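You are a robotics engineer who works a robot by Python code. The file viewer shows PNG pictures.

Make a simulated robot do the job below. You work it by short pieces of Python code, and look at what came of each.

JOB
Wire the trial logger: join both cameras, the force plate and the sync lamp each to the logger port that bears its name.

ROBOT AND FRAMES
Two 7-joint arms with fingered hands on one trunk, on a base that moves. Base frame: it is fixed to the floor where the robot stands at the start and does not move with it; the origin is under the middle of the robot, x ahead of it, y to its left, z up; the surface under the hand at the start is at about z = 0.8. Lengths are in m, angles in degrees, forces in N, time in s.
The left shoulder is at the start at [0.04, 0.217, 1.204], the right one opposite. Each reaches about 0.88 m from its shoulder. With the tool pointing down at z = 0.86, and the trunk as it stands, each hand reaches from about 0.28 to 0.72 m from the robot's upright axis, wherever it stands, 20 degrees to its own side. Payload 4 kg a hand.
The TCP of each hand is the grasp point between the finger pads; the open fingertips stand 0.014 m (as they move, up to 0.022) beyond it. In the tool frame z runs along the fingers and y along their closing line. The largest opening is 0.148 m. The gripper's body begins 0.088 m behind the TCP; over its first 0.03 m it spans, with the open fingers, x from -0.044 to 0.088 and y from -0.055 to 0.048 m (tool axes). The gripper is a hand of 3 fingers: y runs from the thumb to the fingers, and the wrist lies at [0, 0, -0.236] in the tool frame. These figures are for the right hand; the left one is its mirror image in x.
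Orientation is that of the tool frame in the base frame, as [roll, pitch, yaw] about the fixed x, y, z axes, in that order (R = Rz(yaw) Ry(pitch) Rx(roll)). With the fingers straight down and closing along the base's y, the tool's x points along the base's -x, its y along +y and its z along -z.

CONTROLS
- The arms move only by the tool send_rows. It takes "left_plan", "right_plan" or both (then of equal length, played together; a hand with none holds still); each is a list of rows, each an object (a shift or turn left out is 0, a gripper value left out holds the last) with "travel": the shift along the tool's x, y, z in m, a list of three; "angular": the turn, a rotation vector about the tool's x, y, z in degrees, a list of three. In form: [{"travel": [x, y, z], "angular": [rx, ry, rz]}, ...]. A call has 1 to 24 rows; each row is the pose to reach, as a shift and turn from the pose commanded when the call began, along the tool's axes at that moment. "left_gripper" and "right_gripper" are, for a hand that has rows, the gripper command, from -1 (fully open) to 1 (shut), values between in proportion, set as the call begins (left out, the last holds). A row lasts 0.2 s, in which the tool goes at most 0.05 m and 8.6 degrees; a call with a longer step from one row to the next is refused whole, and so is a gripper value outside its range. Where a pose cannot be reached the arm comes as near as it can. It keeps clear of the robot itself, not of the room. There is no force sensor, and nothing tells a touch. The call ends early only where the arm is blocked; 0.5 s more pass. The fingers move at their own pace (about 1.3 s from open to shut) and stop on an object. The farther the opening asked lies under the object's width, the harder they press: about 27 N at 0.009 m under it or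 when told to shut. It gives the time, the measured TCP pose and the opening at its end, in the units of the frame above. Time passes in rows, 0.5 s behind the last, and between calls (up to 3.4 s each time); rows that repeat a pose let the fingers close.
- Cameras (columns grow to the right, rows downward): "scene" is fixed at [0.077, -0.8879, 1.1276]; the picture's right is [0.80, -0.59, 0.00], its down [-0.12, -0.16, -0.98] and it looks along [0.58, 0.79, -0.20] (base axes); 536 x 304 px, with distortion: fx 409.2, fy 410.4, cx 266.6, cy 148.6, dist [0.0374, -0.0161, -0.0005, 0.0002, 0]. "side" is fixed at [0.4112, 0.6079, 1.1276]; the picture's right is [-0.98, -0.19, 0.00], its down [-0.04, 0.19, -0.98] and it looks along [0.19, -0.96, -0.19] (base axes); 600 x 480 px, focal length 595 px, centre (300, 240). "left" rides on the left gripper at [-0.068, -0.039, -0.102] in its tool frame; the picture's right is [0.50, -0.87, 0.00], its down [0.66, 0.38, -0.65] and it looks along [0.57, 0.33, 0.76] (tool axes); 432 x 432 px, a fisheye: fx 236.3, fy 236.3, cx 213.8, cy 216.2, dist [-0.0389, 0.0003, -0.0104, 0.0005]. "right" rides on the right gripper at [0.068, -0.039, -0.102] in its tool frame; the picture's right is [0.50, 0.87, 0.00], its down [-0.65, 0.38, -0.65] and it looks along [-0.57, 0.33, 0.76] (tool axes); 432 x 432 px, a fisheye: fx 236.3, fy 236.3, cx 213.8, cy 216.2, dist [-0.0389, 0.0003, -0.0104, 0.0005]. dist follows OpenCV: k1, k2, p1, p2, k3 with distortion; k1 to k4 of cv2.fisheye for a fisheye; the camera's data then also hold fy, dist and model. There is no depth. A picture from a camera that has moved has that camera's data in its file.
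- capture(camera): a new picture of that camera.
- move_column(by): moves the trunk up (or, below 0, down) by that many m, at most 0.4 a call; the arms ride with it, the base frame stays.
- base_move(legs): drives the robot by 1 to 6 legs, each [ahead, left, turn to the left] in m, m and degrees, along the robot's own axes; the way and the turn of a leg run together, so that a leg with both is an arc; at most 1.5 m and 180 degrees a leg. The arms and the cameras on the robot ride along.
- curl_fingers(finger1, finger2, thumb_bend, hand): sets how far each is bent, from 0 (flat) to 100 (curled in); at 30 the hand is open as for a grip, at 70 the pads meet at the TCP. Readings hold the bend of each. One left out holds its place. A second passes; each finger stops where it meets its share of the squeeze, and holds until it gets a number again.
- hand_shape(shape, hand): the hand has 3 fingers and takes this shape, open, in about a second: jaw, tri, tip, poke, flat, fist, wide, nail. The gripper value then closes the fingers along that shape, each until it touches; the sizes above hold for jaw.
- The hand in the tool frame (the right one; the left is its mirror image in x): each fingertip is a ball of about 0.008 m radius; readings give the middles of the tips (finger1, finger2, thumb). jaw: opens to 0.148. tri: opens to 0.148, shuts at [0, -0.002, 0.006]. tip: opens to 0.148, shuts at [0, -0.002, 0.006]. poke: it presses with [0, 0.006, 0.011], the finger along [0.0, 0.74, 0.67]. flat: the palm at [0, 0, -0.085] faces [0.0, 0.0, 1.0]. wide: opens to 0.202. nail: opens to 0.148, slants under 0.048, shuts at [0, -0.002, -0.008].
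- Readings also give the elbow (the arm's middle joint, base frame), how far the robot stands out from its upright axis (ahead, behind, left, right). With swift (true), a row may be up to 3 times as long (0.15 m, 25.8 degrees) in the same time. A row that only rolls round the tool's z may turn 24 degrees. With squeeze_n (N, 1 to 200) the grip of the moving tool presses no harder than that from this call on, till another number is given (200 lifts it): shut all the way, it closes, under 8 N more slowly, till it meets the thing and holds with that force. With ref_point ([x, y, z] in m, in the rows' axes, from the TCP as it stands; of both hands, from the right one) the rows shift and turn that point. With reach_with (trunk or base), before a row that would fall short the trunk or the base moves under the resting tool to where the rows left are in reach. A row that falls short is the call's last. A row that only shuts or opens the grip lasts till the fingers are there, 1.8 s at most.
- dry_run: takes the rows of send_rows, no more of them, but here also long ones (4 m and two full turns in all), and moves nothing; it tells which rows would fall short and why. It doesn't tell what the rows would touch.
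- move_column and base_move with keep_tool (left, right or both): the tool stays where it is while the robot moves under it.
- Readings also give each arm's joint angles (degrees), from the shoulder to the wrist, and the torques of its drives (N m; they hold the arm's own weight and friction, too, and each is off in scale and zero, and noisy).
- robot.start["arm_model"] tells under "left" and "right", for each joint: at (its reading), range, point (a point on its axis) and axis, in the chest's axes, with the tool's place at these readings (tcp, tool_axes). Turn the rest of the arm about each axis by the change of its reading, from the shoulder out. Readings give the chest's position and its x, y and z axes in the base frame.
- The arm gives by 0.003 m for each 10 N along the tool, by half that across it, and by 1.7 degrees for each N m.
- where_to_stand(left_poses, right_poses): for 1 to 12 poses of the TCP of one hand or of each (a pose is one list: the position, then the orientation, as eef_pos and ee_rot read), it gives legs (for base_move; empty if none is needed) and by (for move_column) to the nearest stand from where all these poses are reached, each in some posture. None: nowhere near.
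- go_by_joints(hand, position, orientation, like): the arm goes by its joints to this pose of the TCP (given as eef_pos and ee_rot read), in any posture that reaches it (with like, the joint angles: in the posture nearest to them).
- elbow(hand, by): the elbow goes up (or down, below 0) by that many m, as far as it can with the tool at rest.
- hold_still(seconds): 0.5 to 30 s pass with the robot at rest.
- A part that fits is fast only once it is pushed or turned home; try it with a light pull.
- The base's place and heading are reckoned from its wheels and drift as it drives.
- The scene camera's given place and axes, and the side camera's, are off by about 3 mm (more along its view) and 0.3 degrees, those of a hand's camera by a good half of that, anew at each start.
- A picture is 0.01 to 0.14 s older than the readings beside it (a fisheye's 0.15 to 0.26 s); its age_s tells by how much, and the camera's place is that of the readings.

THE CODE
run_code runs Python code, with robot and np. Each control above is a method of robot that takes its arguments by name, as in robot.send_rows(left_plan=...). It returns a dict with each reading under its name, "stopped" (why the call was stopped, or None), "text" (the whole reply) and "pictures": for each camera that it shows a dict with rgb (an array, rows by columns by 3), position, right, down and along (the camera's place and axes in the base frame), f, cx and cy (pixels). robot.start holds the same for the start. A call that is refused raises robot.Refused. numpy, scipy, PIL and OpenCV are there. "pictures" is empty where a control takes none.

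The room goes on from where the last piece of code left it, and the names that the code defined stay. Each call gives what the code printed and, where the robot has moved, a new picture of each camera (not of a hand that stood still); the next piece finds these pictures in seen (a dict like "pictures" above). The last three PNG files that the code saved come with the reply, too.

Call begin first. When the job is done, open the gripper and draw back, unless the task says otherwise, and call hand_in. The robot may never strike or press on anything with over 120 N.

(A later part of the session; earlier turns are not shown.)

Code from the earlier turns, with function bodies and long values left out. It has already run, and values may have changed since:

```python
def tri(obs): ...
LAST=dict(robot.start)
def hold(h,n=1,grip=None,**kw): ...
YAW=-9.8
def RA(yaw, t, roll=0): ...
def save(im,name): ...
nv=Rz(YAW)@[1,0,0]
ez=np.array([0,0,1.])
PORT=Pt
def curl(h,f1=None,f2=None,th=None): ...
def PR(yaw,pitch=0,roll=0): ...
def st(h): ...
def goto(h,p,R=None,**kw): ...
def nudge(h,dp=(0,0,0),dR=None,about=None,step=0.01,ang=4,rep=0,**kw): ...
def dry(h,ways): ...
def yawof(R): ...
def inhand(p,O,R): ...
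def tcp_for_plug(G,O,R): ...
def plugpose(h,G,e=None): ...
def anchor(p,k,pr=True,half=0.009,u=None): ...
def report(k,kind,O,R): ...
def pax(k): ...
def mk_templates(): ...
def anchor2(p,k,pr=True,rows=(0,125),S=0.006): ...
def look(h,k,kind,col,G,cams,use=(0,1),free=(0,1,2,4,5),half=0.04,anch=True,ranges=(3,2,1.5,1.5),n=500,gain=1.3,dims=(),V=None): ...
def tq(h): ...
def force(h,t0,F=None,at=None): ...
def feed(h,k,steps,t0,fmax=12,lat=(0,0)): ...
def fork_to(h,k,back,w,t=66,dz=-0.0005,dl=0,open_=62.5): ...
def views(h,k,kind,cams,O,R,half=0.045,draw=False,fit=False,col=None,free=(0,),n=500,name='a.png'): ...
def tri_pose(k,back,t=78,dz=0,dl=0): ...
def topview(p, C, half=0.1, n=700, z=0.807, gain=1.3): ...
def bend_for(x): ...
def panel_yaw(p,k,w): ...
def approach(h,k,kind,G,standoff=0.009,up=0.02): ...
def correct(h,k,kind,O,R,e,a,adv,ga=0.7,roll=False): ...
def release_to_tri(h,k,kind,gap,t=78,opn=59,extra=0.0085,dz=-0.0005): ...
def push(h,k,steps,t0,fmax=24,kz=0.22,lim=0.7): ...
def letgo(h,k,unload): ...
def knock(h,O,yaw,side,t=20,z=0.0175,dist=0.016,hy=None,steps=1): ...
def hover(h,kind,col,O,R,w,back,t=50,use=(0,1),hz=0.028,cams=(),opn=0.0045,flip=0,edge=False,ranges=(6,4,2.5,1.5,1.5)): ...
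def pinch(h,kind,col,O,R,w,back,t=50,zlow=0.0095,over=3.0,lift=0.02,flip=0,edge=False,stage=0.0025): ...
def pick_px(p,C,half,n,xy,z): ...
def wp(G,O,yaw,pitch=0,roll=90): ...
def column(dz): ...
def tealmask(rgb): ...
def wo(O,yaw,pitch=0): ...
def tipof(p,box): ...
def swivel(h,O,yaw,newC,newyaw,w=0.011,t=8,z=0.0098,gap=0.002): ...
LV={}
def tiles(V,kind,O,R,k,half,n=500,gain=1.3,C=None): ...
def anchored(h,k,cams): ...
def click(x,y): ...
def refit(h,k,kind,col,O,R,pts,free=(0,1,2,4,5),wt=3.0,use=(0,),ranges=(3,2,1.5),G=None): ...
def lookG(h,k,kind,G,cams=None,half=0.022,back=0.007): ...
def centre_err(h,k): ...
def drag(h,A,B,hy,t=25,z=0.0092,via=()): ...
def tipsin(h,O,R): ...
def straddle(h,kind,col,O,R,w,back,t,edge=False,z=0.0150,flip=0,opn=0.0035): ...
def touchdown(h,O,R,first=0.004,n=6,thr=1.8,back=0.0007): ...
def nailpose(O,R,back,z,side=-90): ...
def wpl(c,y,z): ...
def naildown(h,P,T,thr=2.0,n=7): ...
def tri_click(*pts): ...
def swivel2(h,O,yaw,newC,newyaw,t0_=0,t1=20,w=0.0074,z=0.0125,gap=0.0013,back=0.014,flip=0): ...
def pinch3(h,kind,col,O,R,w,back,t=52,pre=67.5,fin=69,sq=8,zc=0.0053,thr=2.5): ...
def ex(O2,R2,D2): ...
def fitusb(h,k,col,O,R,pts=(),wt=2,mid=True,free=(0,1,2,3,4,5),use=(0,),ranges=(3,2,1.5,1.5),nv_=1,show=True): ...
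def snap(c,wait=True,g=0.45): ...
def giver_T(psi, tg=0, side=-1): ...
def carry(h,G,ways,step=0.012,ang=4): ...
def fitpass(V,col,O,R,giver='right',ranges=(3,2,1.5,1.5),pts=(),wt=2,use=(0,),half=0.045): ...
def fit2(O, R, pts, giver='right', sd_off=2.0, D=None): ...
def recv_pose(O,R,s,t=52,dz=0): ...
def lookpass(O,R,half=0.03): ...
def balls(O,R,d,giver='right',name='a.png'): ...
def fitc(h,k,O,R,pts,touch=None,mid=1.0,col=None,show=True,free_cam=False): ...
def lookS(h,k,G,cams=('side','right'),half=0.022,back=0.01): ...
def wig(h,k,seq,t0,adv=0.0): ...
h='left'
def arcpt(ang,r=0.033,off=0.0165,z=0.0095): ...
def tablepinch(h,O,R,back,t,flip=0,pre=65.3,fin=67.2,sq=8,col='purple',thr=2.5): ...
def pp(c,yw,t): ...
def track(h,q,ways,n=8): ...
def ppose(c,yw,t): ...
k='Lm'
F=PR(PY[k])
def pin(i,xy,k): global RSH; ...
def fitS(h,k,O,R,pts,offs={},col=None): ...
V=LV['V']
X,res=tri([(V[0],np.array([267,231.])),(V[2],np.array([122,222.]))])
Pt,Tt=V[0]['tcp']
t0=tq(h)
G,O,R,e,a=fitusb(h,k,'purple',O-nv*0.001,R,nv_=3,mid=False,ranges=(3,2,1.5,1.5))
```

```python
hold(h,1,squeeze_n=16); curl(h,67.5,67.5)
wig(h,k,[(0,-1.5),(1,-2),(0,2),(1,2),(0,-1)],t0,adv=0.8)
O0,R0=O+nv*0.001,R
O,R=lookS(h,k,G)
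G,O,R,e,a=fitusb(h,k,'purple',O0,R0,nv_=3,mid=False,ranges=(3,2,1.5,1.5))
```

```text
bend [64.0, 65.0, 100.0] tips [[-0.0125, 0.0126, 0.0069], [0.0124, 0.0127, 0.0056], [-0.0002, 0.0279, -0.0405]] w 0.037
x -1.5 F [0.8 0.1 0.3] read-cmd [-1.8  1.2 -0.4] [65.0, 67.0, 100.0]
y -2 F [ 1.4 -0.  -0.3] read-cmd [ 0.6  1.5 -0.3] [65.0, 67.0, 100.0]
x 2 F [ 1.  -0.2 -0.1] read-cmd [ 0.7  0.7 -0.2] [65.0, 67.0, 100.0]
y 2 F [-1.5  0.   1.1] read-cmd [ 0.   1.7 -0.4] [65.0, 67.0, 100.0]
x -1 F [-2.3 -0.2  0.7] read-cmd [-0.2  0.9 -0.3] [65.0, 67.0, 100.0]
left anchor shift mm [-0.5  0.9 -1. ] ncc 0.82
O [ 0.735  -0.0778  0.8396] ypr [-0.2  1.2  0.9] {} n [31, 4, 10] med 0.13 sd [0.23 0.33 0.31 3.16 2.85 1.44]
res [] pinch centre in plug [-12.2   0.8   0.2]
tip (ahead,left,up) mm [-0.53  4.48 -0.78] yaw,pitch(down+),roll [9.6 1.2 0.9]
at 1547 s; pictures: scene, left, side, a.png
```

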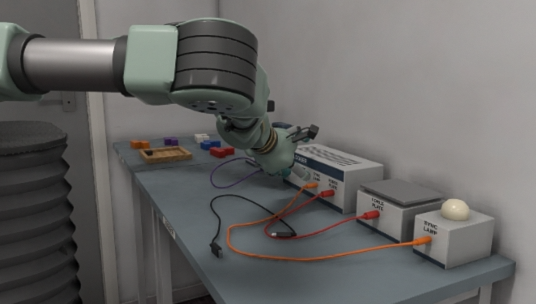

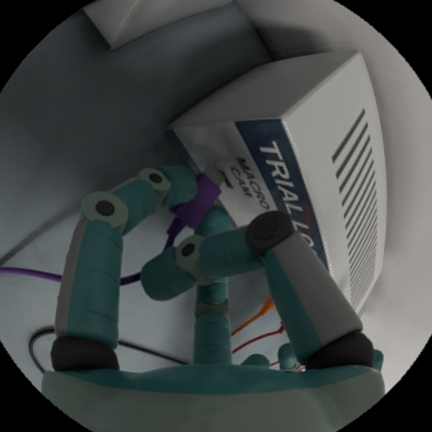

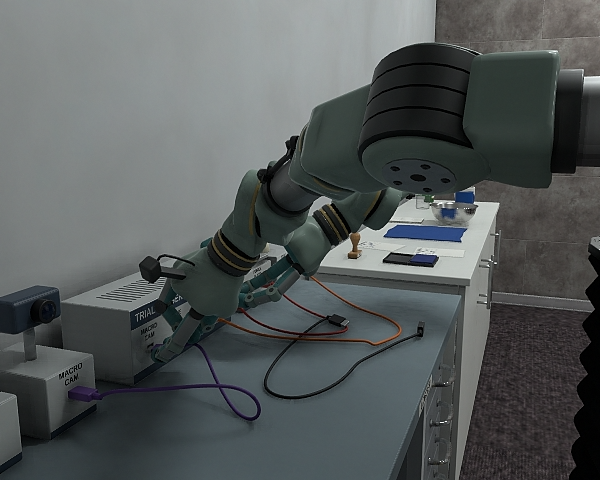

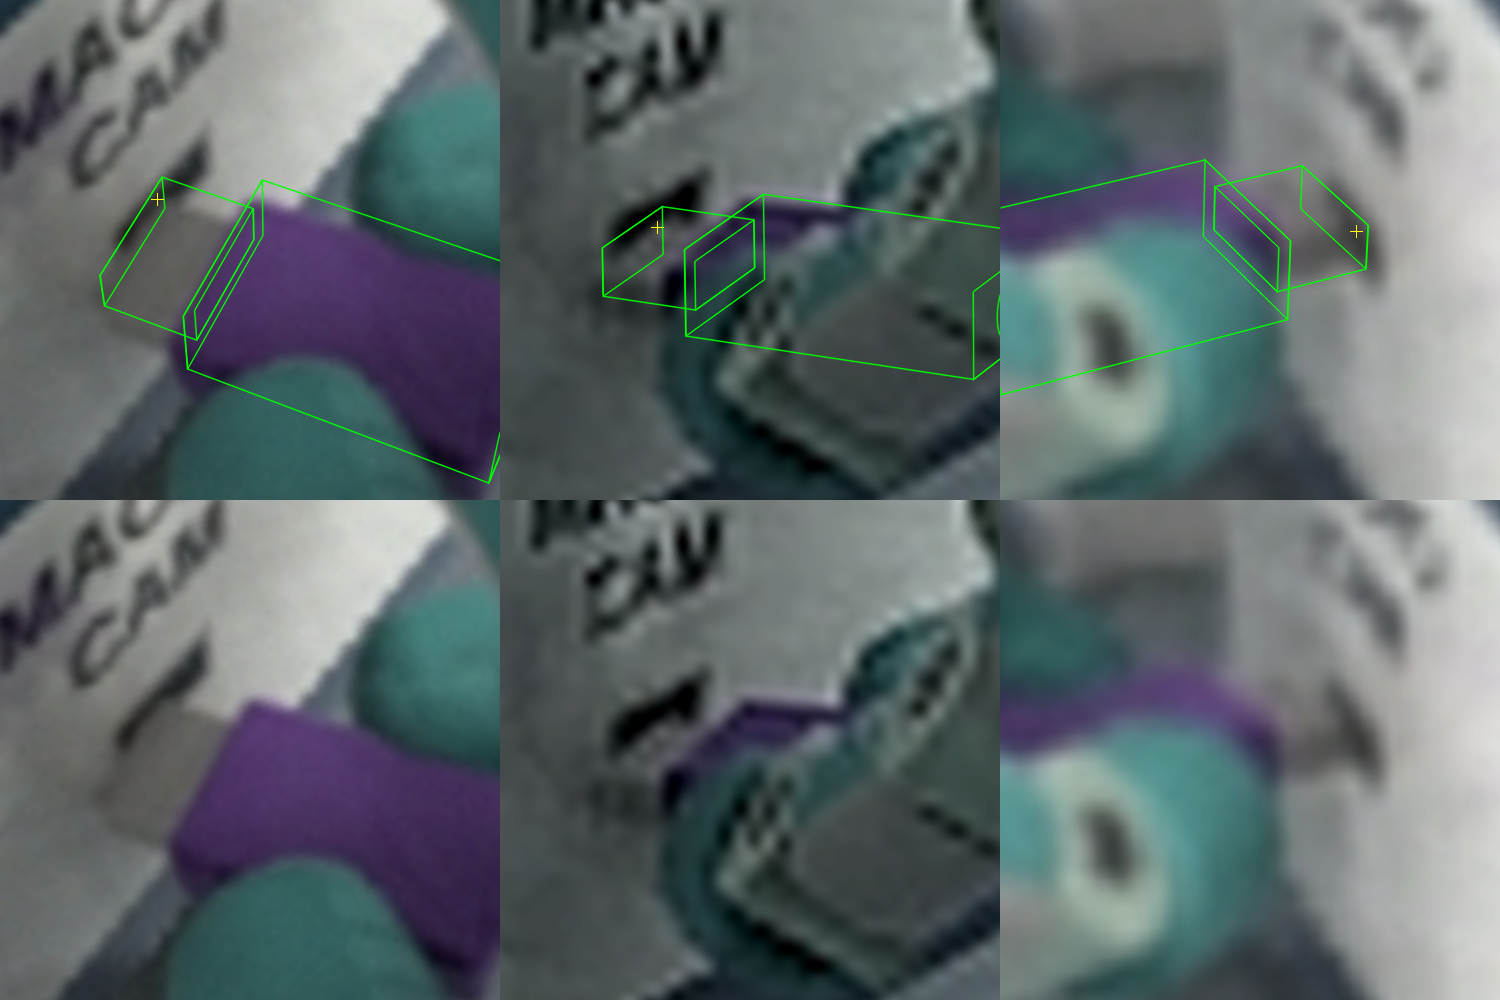

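```python
nudge(h,-nv*0.0045,free=False,step=0.002)
O,R=lookS(h,k,G,half=0.028,back=0.014); print(LAST['left_fingertips'],LAST['left_bend'])
```

```text
left cmd [ 0.7216 -0.0792  0.8515] read-cmd [ 0.2 -0.8  0.3] [ 0.3 -0.1  0.2]
left anchor shift mm [ 0.1  0.5 -0.4] ncc 0.90
[[-0.0138, 0.0106, 0.007], [0.0113, 0.0075, 0.0052], [0.0001, 0.0282, -0.0399]] [65.0, 67.0, 100.0]
at 1553 s; pictures: scene, left, side, a.png
```

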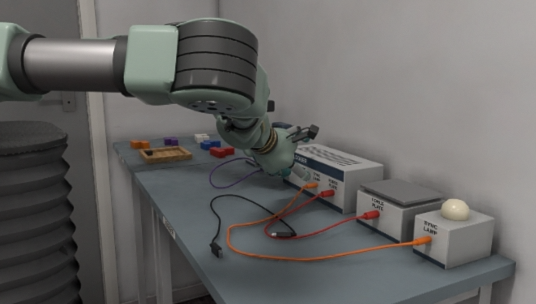

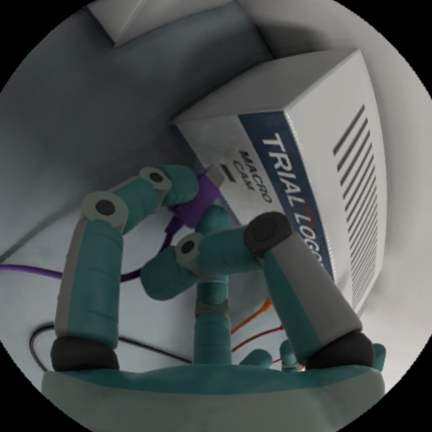

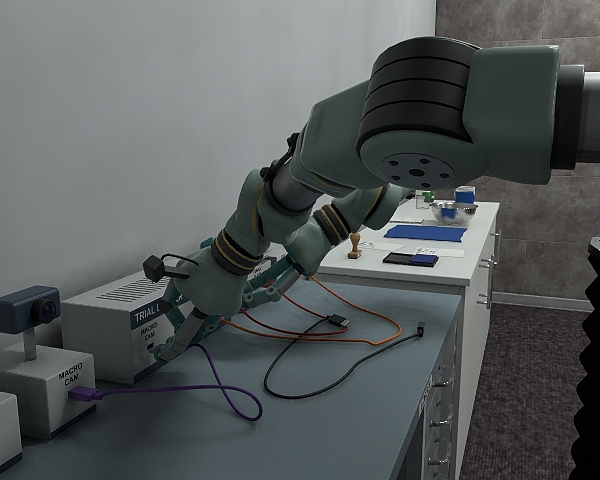

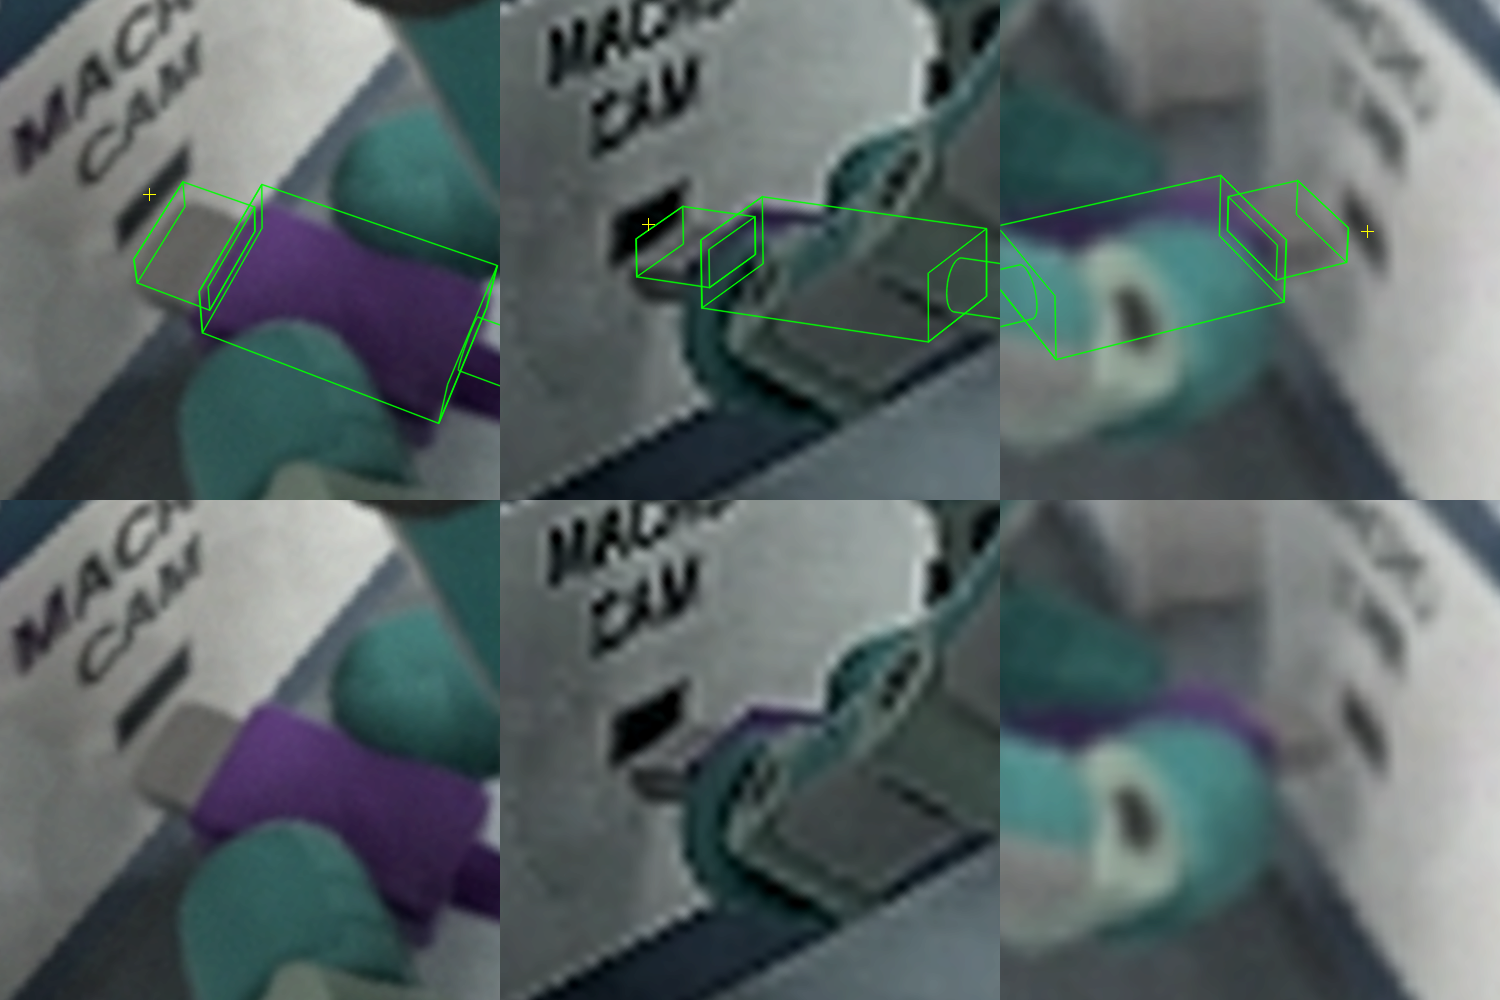

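```python
pts=[((265,702),(0,-8,4)),((190,817),(0,8,4)),((492,793),(-27.5,-8,4)),((432,915),(-27.5,8,4)),((430,946),(-27.5,8,-4)),((752,708),(0,-8,4)),((1207,687),(0,8,4)),((1281,742),(0,-8,4)),
     ((133,776),(8.7,5.3,0.8)),((187,703),(8.3,-5.3,1.5)),((630,781),(8.8,5.3,0)),((1335,748),(8.8,-5.3,0))]
G,O,R,e,a=fitc(h,k,O,R,pts,mid=0.2)
Pt,Tt=LV['V'][0]['tcp']; print(np.round((Pt+np.array(LAST['left_fingertips'][:2])@Tt.T-O)@R*1000,1))
```

```text
res px [ 0.6 -1.   0.5  0.5  0.4 -0.  -0.4  0.1 -0.2 -0.5  0.7 -0.   0.1 -0.9 -0.1  0.5 -0.8  0.6 -0.2 -0.5  0.6 -0.5  0.  -0.1] pinch in plug [-12.1  -1.2   1.7] sd [0.2 0.3 0.3 1.9 1.6 0.9]
tip (ahead,left,up) mm [-4.49  4.39 -1.6 ] yaw,pitch(down+),roll [ 7.2  1.  -4.8]
[[-11.3  11.5   1. ]
 [-12.8 -13.8   2.3]]
at 1553 s; pictures: a.png
```

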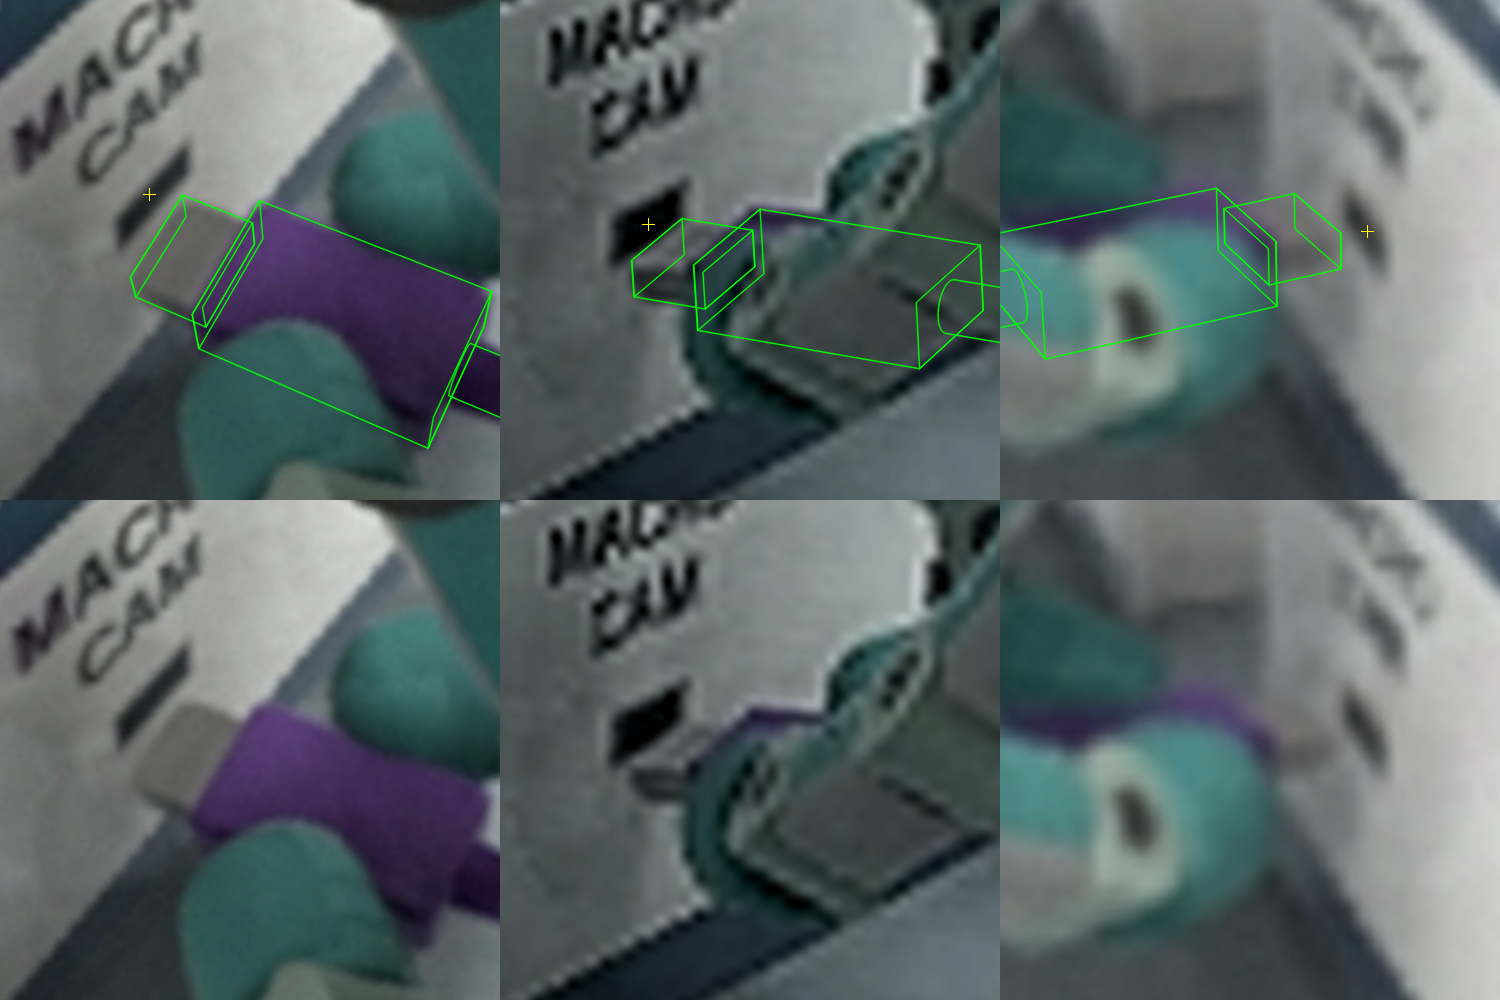

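```python
correct(h,k,'usb',O,R,e,a,0.0025,ga=0.95,roll=True)
O,R=lookS(h,k,G); print(LAST['left_joint angles'])
G,O,R,e,a=fitusb(h,k,'purple',O,R,nv_=3,mid=False,ranges=(2,1.5,1.5))
```

```text
left cmd [ 0.7229 -0.0826  0.8525] read-cmd [0.2 0.8 1.2] [-0.1  0.1  0.2]
left anchor shift mm [-0.7  0.5 -0.6] ncc 0.88
[94.4, -6.6, -121.3, 55.9, 84.0, -51.7, -101.2]
O [ 0.7324 -0.0801  0.8389] ypr [-8.7 -2.1  2.8] {} n [42, 0, 8] med 0.06 sd [0.12 0.31 0.49 3.69 1.77 0.9 ]
res [] pinch centre in plug [-12.3  -0.7   3.6]
tip (ahead,left,up) mm [-2.58  0.36 -1.01] yaw,pitch(down+),roll [ 1.1 -2.1  2.8]
at 1560 s; pictures: scene, left, side, a.png
```

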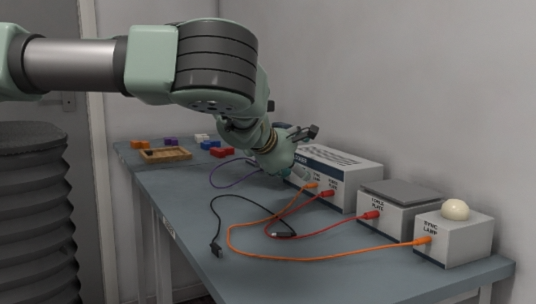

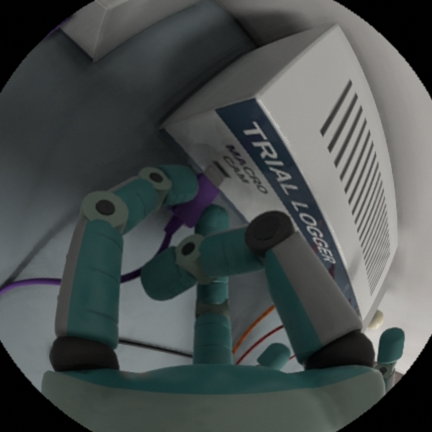

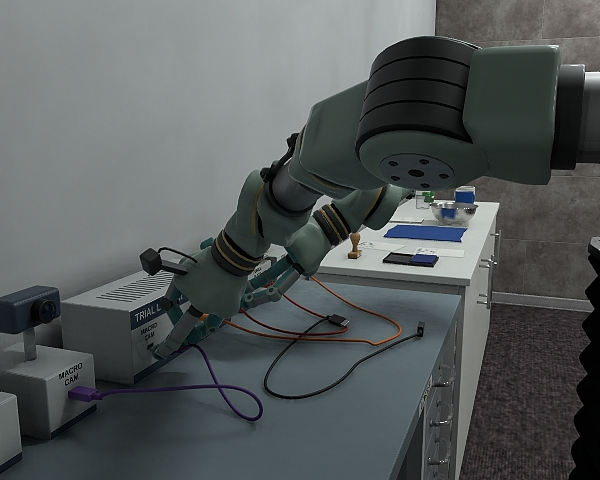

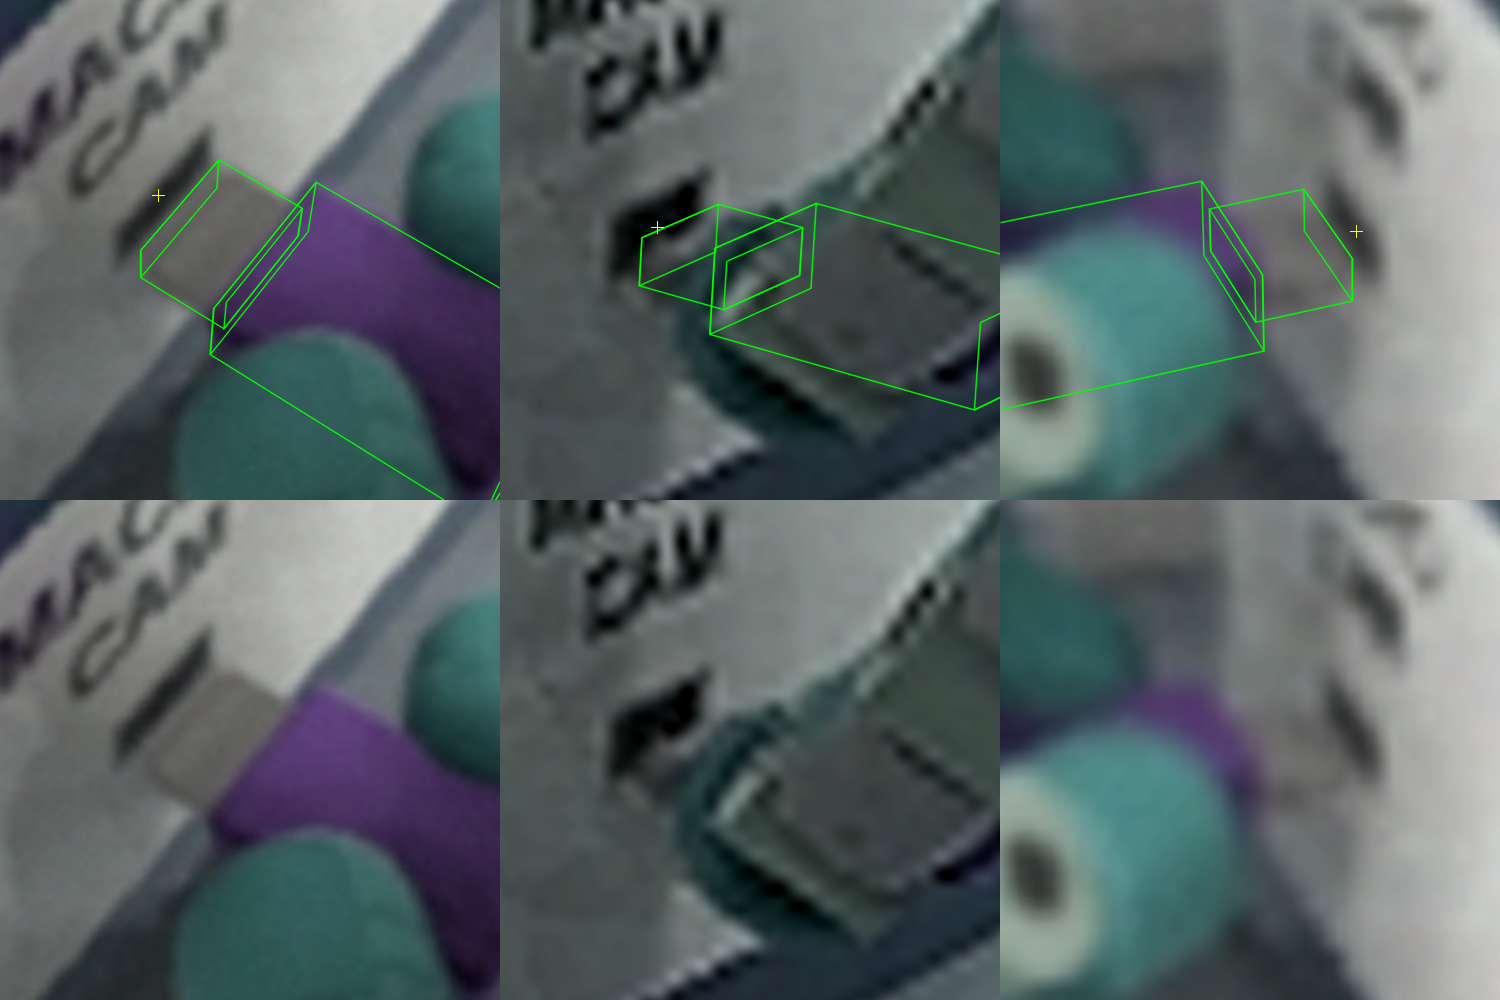

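```python
nudge(h,F@np.array([0.0018,0.0,0.0015]),free=False,step=0.003)
O,R=lookS(h,k,G)
G,O,R,e,a=fitusb(h,k,'purple',O,R,nv_=3,mid=False,ranges=(2,1.5,1.5))
```

```text
left cmd [ 0.7246 -0.0829  0.854 ] read-cmd [0.5 0.3 0.2] [-0.2 -0.   0.3]
left anchor shift mm [-0.4  0.8 -0.7] ncc 0.86
O [ 0.7348 -0.0805  0.8403] ypr [-9.  -4.5  7.3] {} n [46, 0, 9] med 0.13 sd [0.12 0.41 0.53 4.53 1.45 0.94]
res [] pinch centre in plug [-12.4  -0.4   3.7]
tip (ahead,left,up) mm [-0.2   0.36  0.82] yaw,pitch(down+),roll [ 0.8 -4.5  7.3]
at 1565 s; pictures: scene, side, a.png
```

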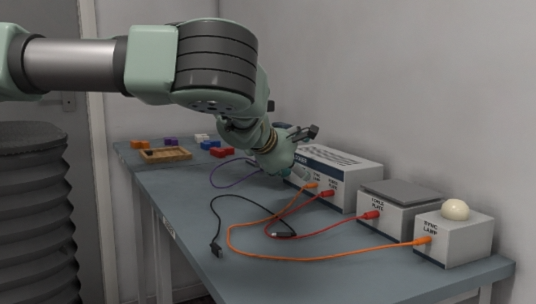

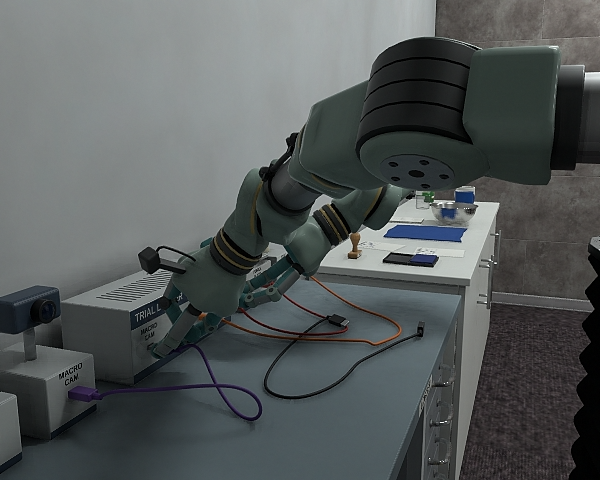

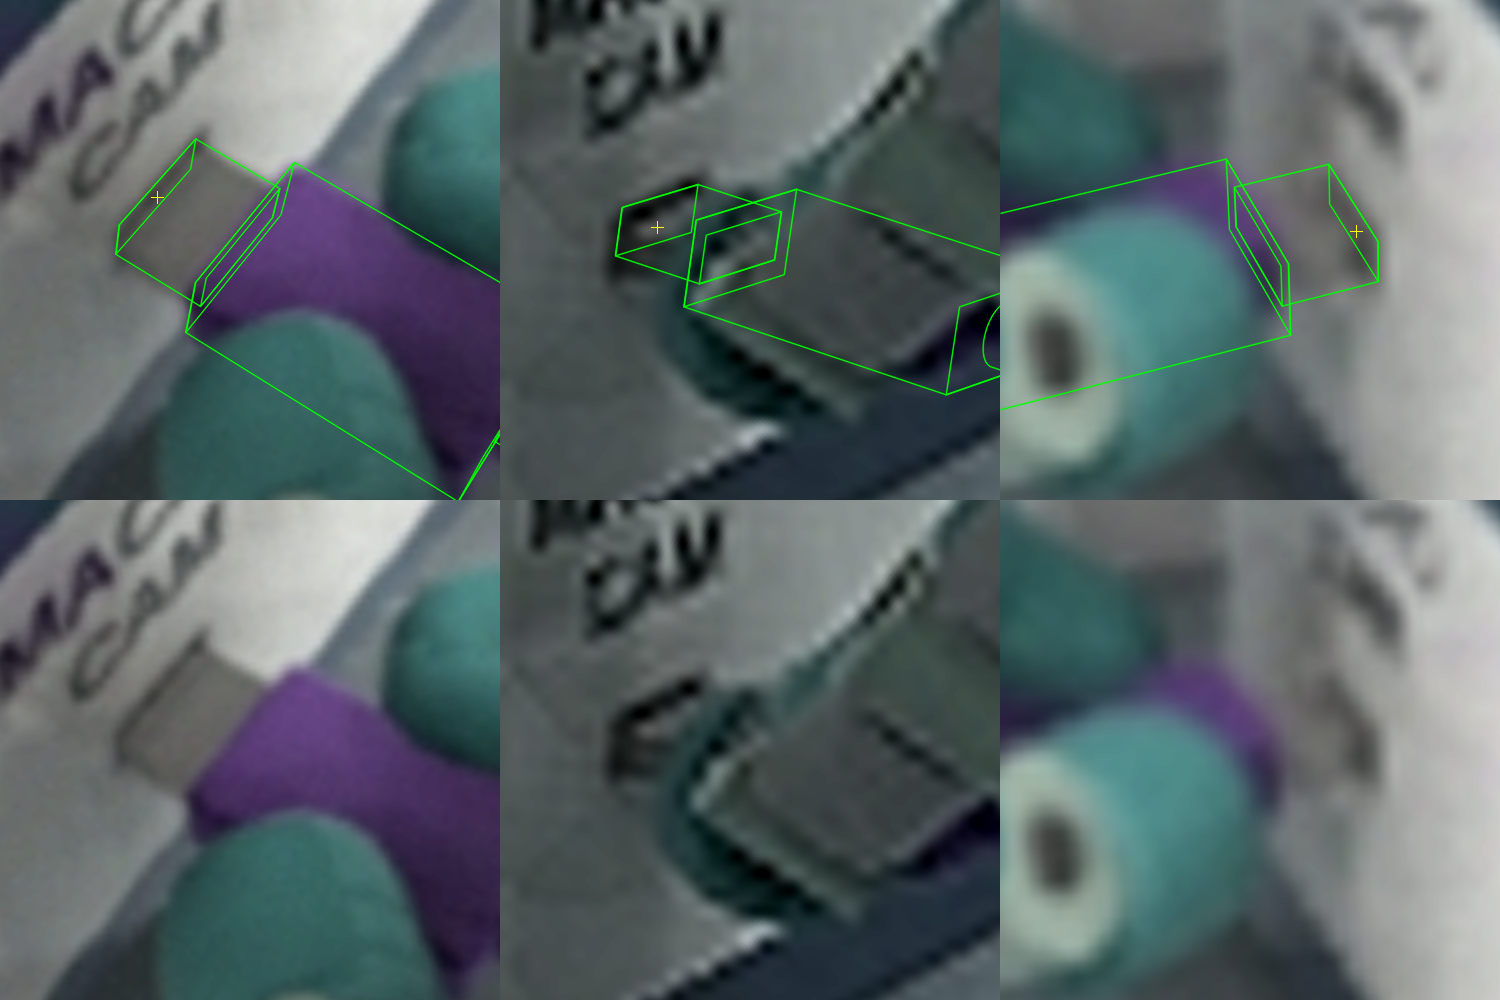

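```python
t0=tq(h)
feed(h,k,[1.2,1.2,1.2,1.2],t0,fmax=7)
O,R=lookS(h,k,G)
G,O,R,e,a=fitusb(h,k,'purple',O-nv*0.002,PR(YAW),nv_=3,mid=False,ranges=(3,2,1.5,1.5),free=(0,1,2))
```

```text
fed 1.2 F [-2.2 -0.5  1. ] read-cmd [ 0.3 -0.   0.1] [65.0, 67.0, 100.0]
fed 2.4 F [-1.7 -0.   0.5] read-cmd [0.7 0.5 0.1] [65.0, 67.0, 100.0]
fed 3.6 F [-2.2  0.1  0.4] read-cmd [-0.2  0.   0.5] [65.0, 67.0, 100.0]
fed 4.8 F [-4.5 -0.   0.7] read-cmd [-1.7 -0.3 -0.6] [65.0, 67.0, 100.0]
left anchor shift mm [-1.2  0.4 -0.7] ncc 0.84
O [ 0.7365 -0.081   0.8395] ypr [-9.8  0.   0. ] {} n [47, 3, 7] med 0.18 sd [0.14 0.25 0.4 ]
res [] pinch centre in plug [-11.5  -1.3   2.6]
tip (ahead,left,up) mm [ 1.65  0.03 -0.67] yaw,pitch(down+),roll [0. 0. 0.]
at 1572 s; pictures: scene, left, side, a.png
```

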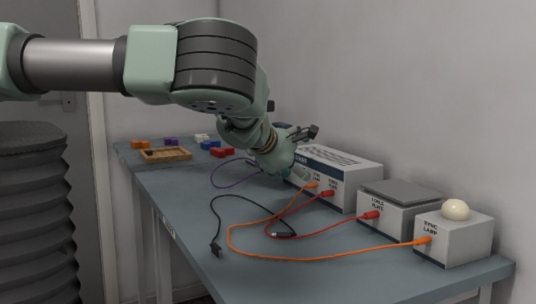

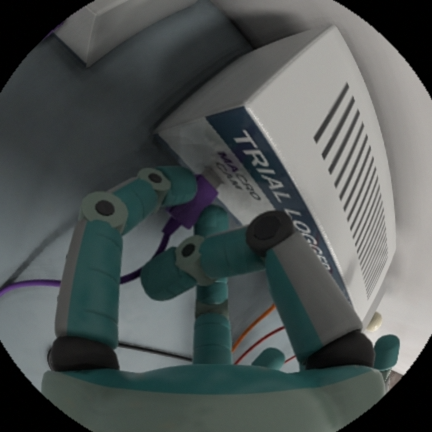

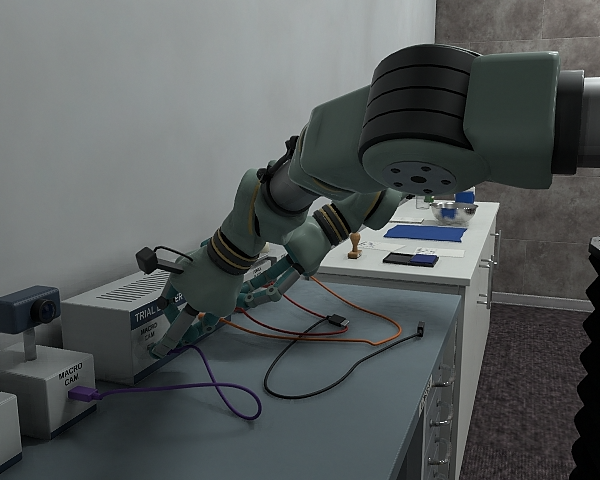

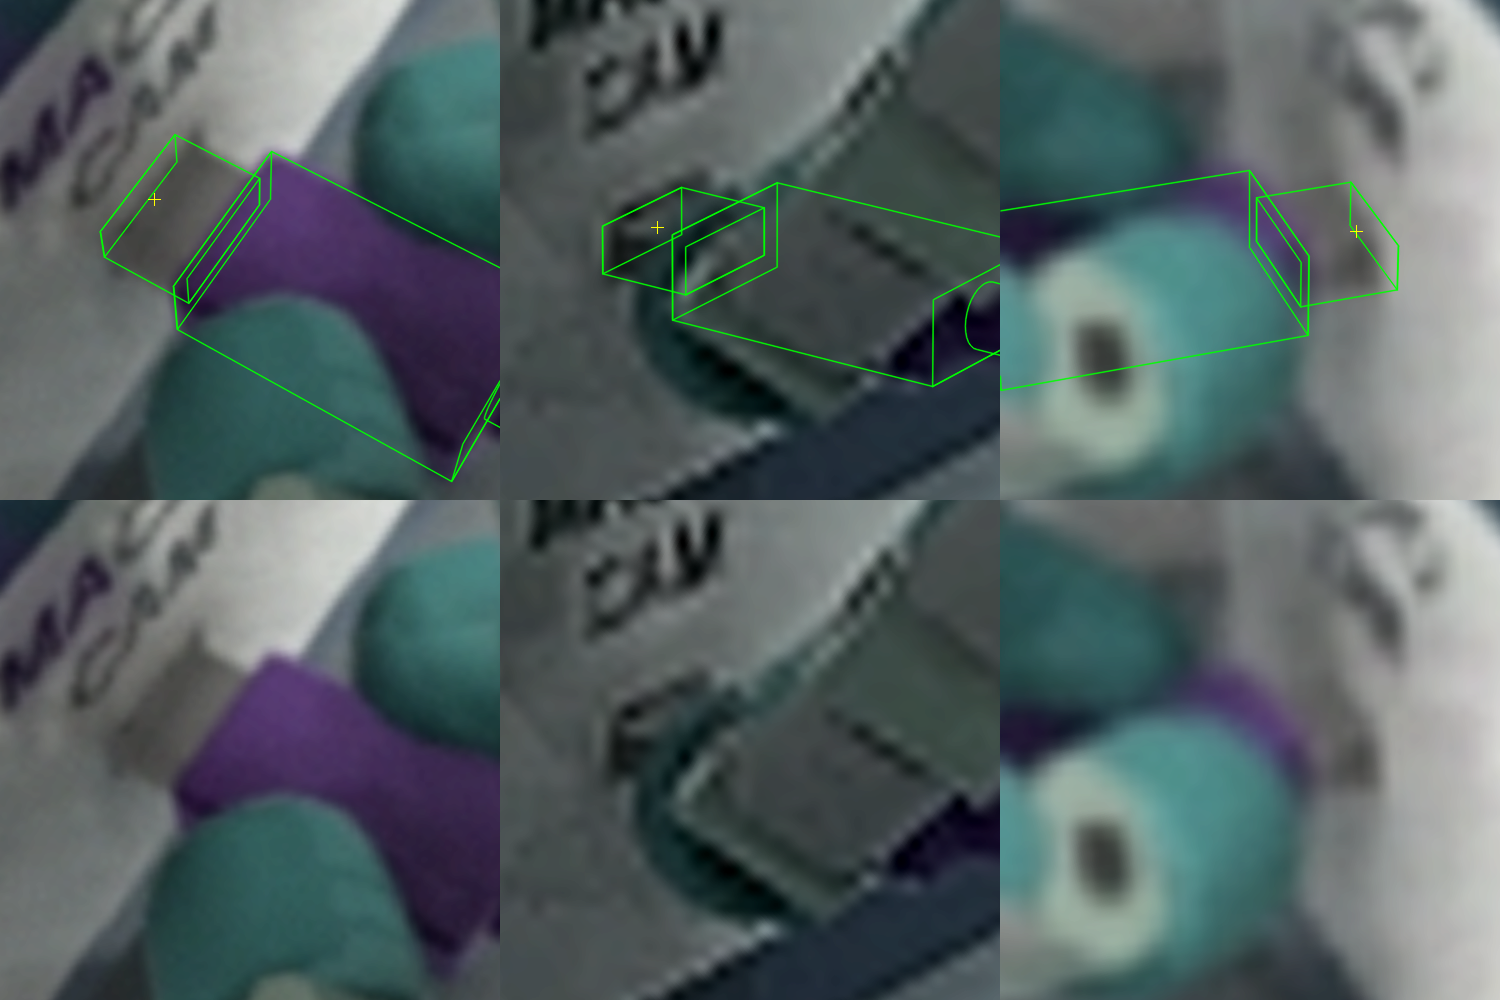

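```python
wig(h,k,[(0,-2),(1,-2),(0,2),(1,2)],t0,adv=0.7)
O0,R0=O+nv*0.001,R
O,R=lookS(h,k,G)
G,O,R,e,a=fitusb(h,k,'purple',O0,R0,nv_=3,mid=False,ranges=(3,2,1.5,1.5),free=(0,1,2))
```

```text
x -2 F [-5.4  0.2  1.1] read-cmd [-2.  -0.2 -0.7] [65.0, 67.0, 100.0]
y -2 F [-2.7  1.   1.3] read-cmd [-0.1  1.2 -0. ] [65.0, 66.0, 100.0]
x 2 F [ 1.3 -0.3 -1.2] read-cmd [ 1.9  0.5 -0.3] [68.0, 67.0, 100.0]
y 2 F [ 1.7 -0.7 -1.2] read-cmd [ 0.7  0.  -0.2] [67.0, 67.0, 100.0]
left anchor shift mm [-0.4  0.5 -0.4] ncc 0.74
O [ 0.7375 -0.0812  0.8395] ypr [-9.8  0.   0. ] {} n [0, 0, 0] med 0.00 sd [16.67 16.67 16.67]
res [] pinch centre in plug [-6.5 -2.9  4.9]
tip (ahead,left,up) mm [ 2.65  0.03 -0.67] yaw,pitch(down+),roll [0. 0. 0.]
at 1576 s; pictures: scene, left, side, a.png
```

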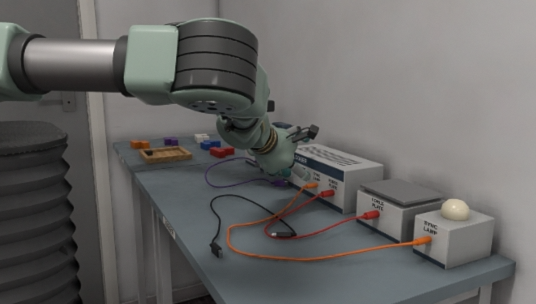

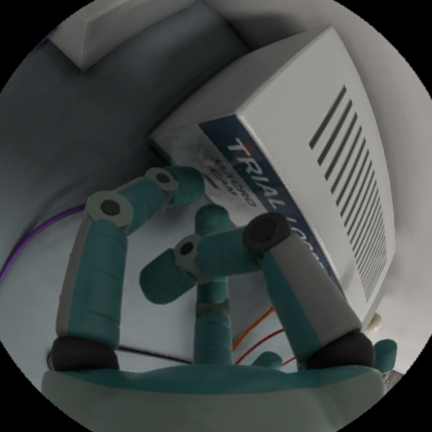

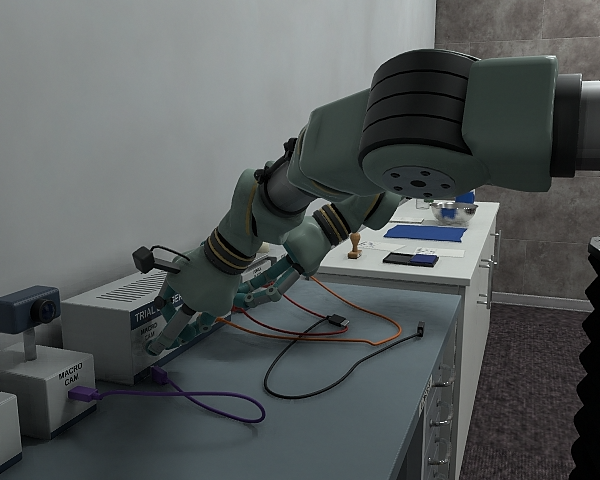

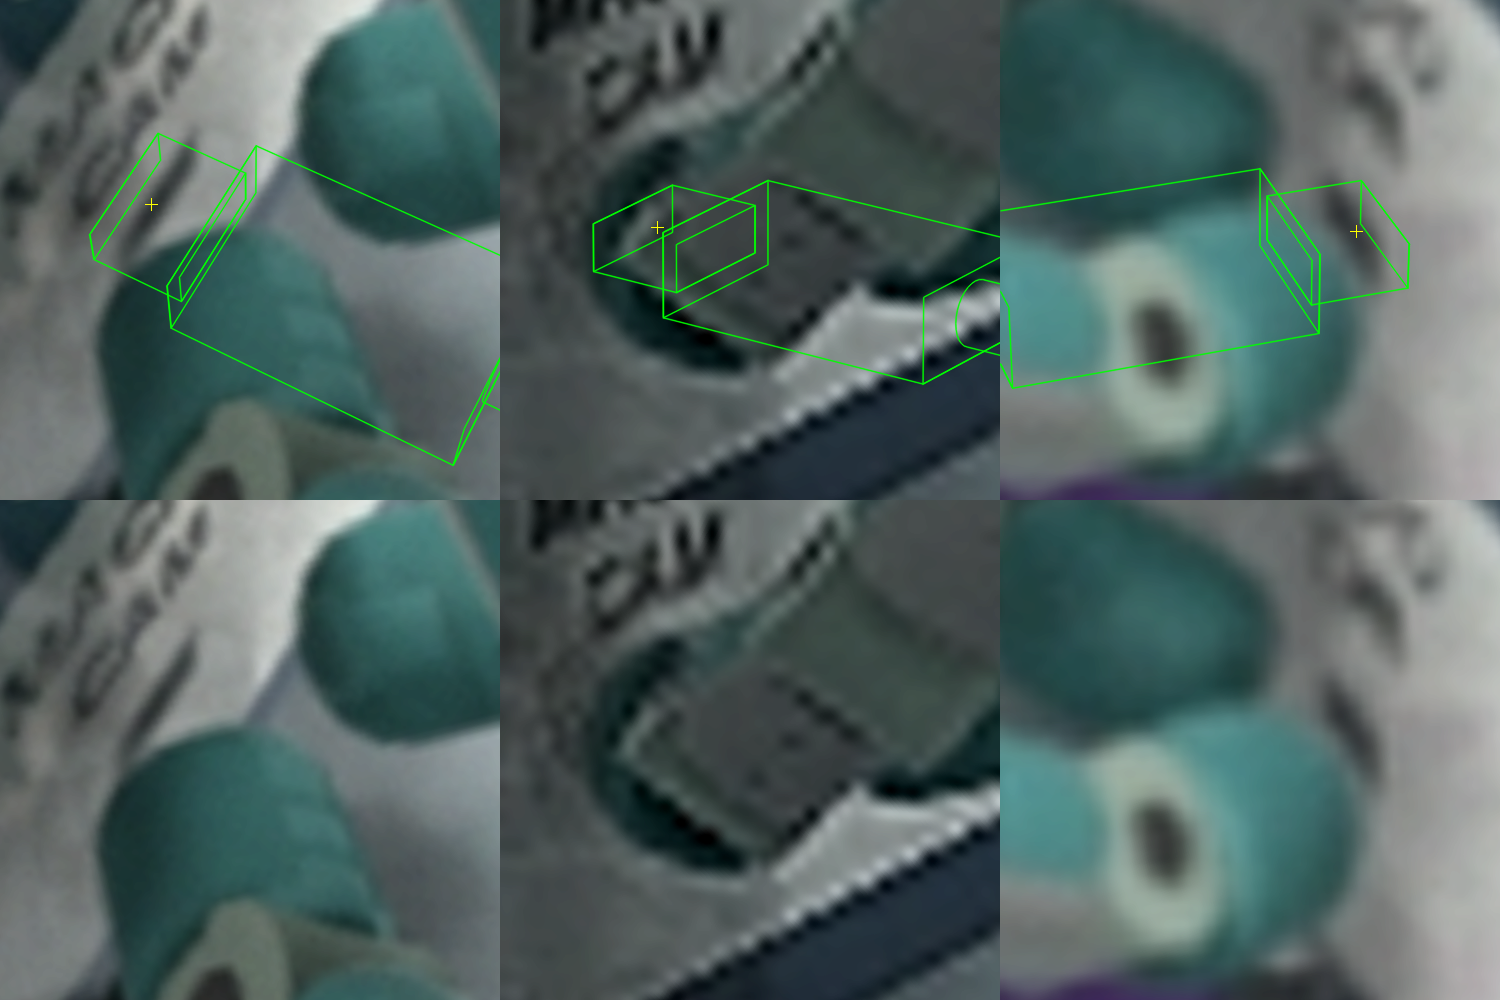

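```python
nudge(h,-nv*0.02+ez*0.01,step=0.008)
goto('right',[0.60,-0.25,0.95],RA(20,45),step=0.03)
goto(h,[0.68,-0.08,0.87],RA(YAW,42),step=0.015); curl(h,52,52,100)
p=snap('left'); sd=snap('side',wait=False)
save(np.hstack([topview(p,[0.67,-0.02],0.12,800),topview(sd,[0.67,-0.02],0.12,800)]),'a.png')
```

```text
left cmd [ 0.7125 -0.0804  0.8638] read-cmd [ 0.2  2.5 -0.7] [-0.   0.   0.2]
right cmd [ 0.5998 -0.2497  0.9502] read-cmd [-1.   2.1  1.2] [ 0.  -0.1  0.1]
left cmd [ 0.6797 -0.0797  0.8697] read-cmd [-1.8  2.2 -2. ] [-0.1  0.1 -0. ]
bend [53.0, 53.0, 100.0] tips [[-0.0336, 0.0198, 0.0061], [0.0347, 0.0186, 0.0056], [0.0002, 0.0278, -0.0406]] w 0.0435
at 1582 s; pictures: scene, right, left, side, a.png
```

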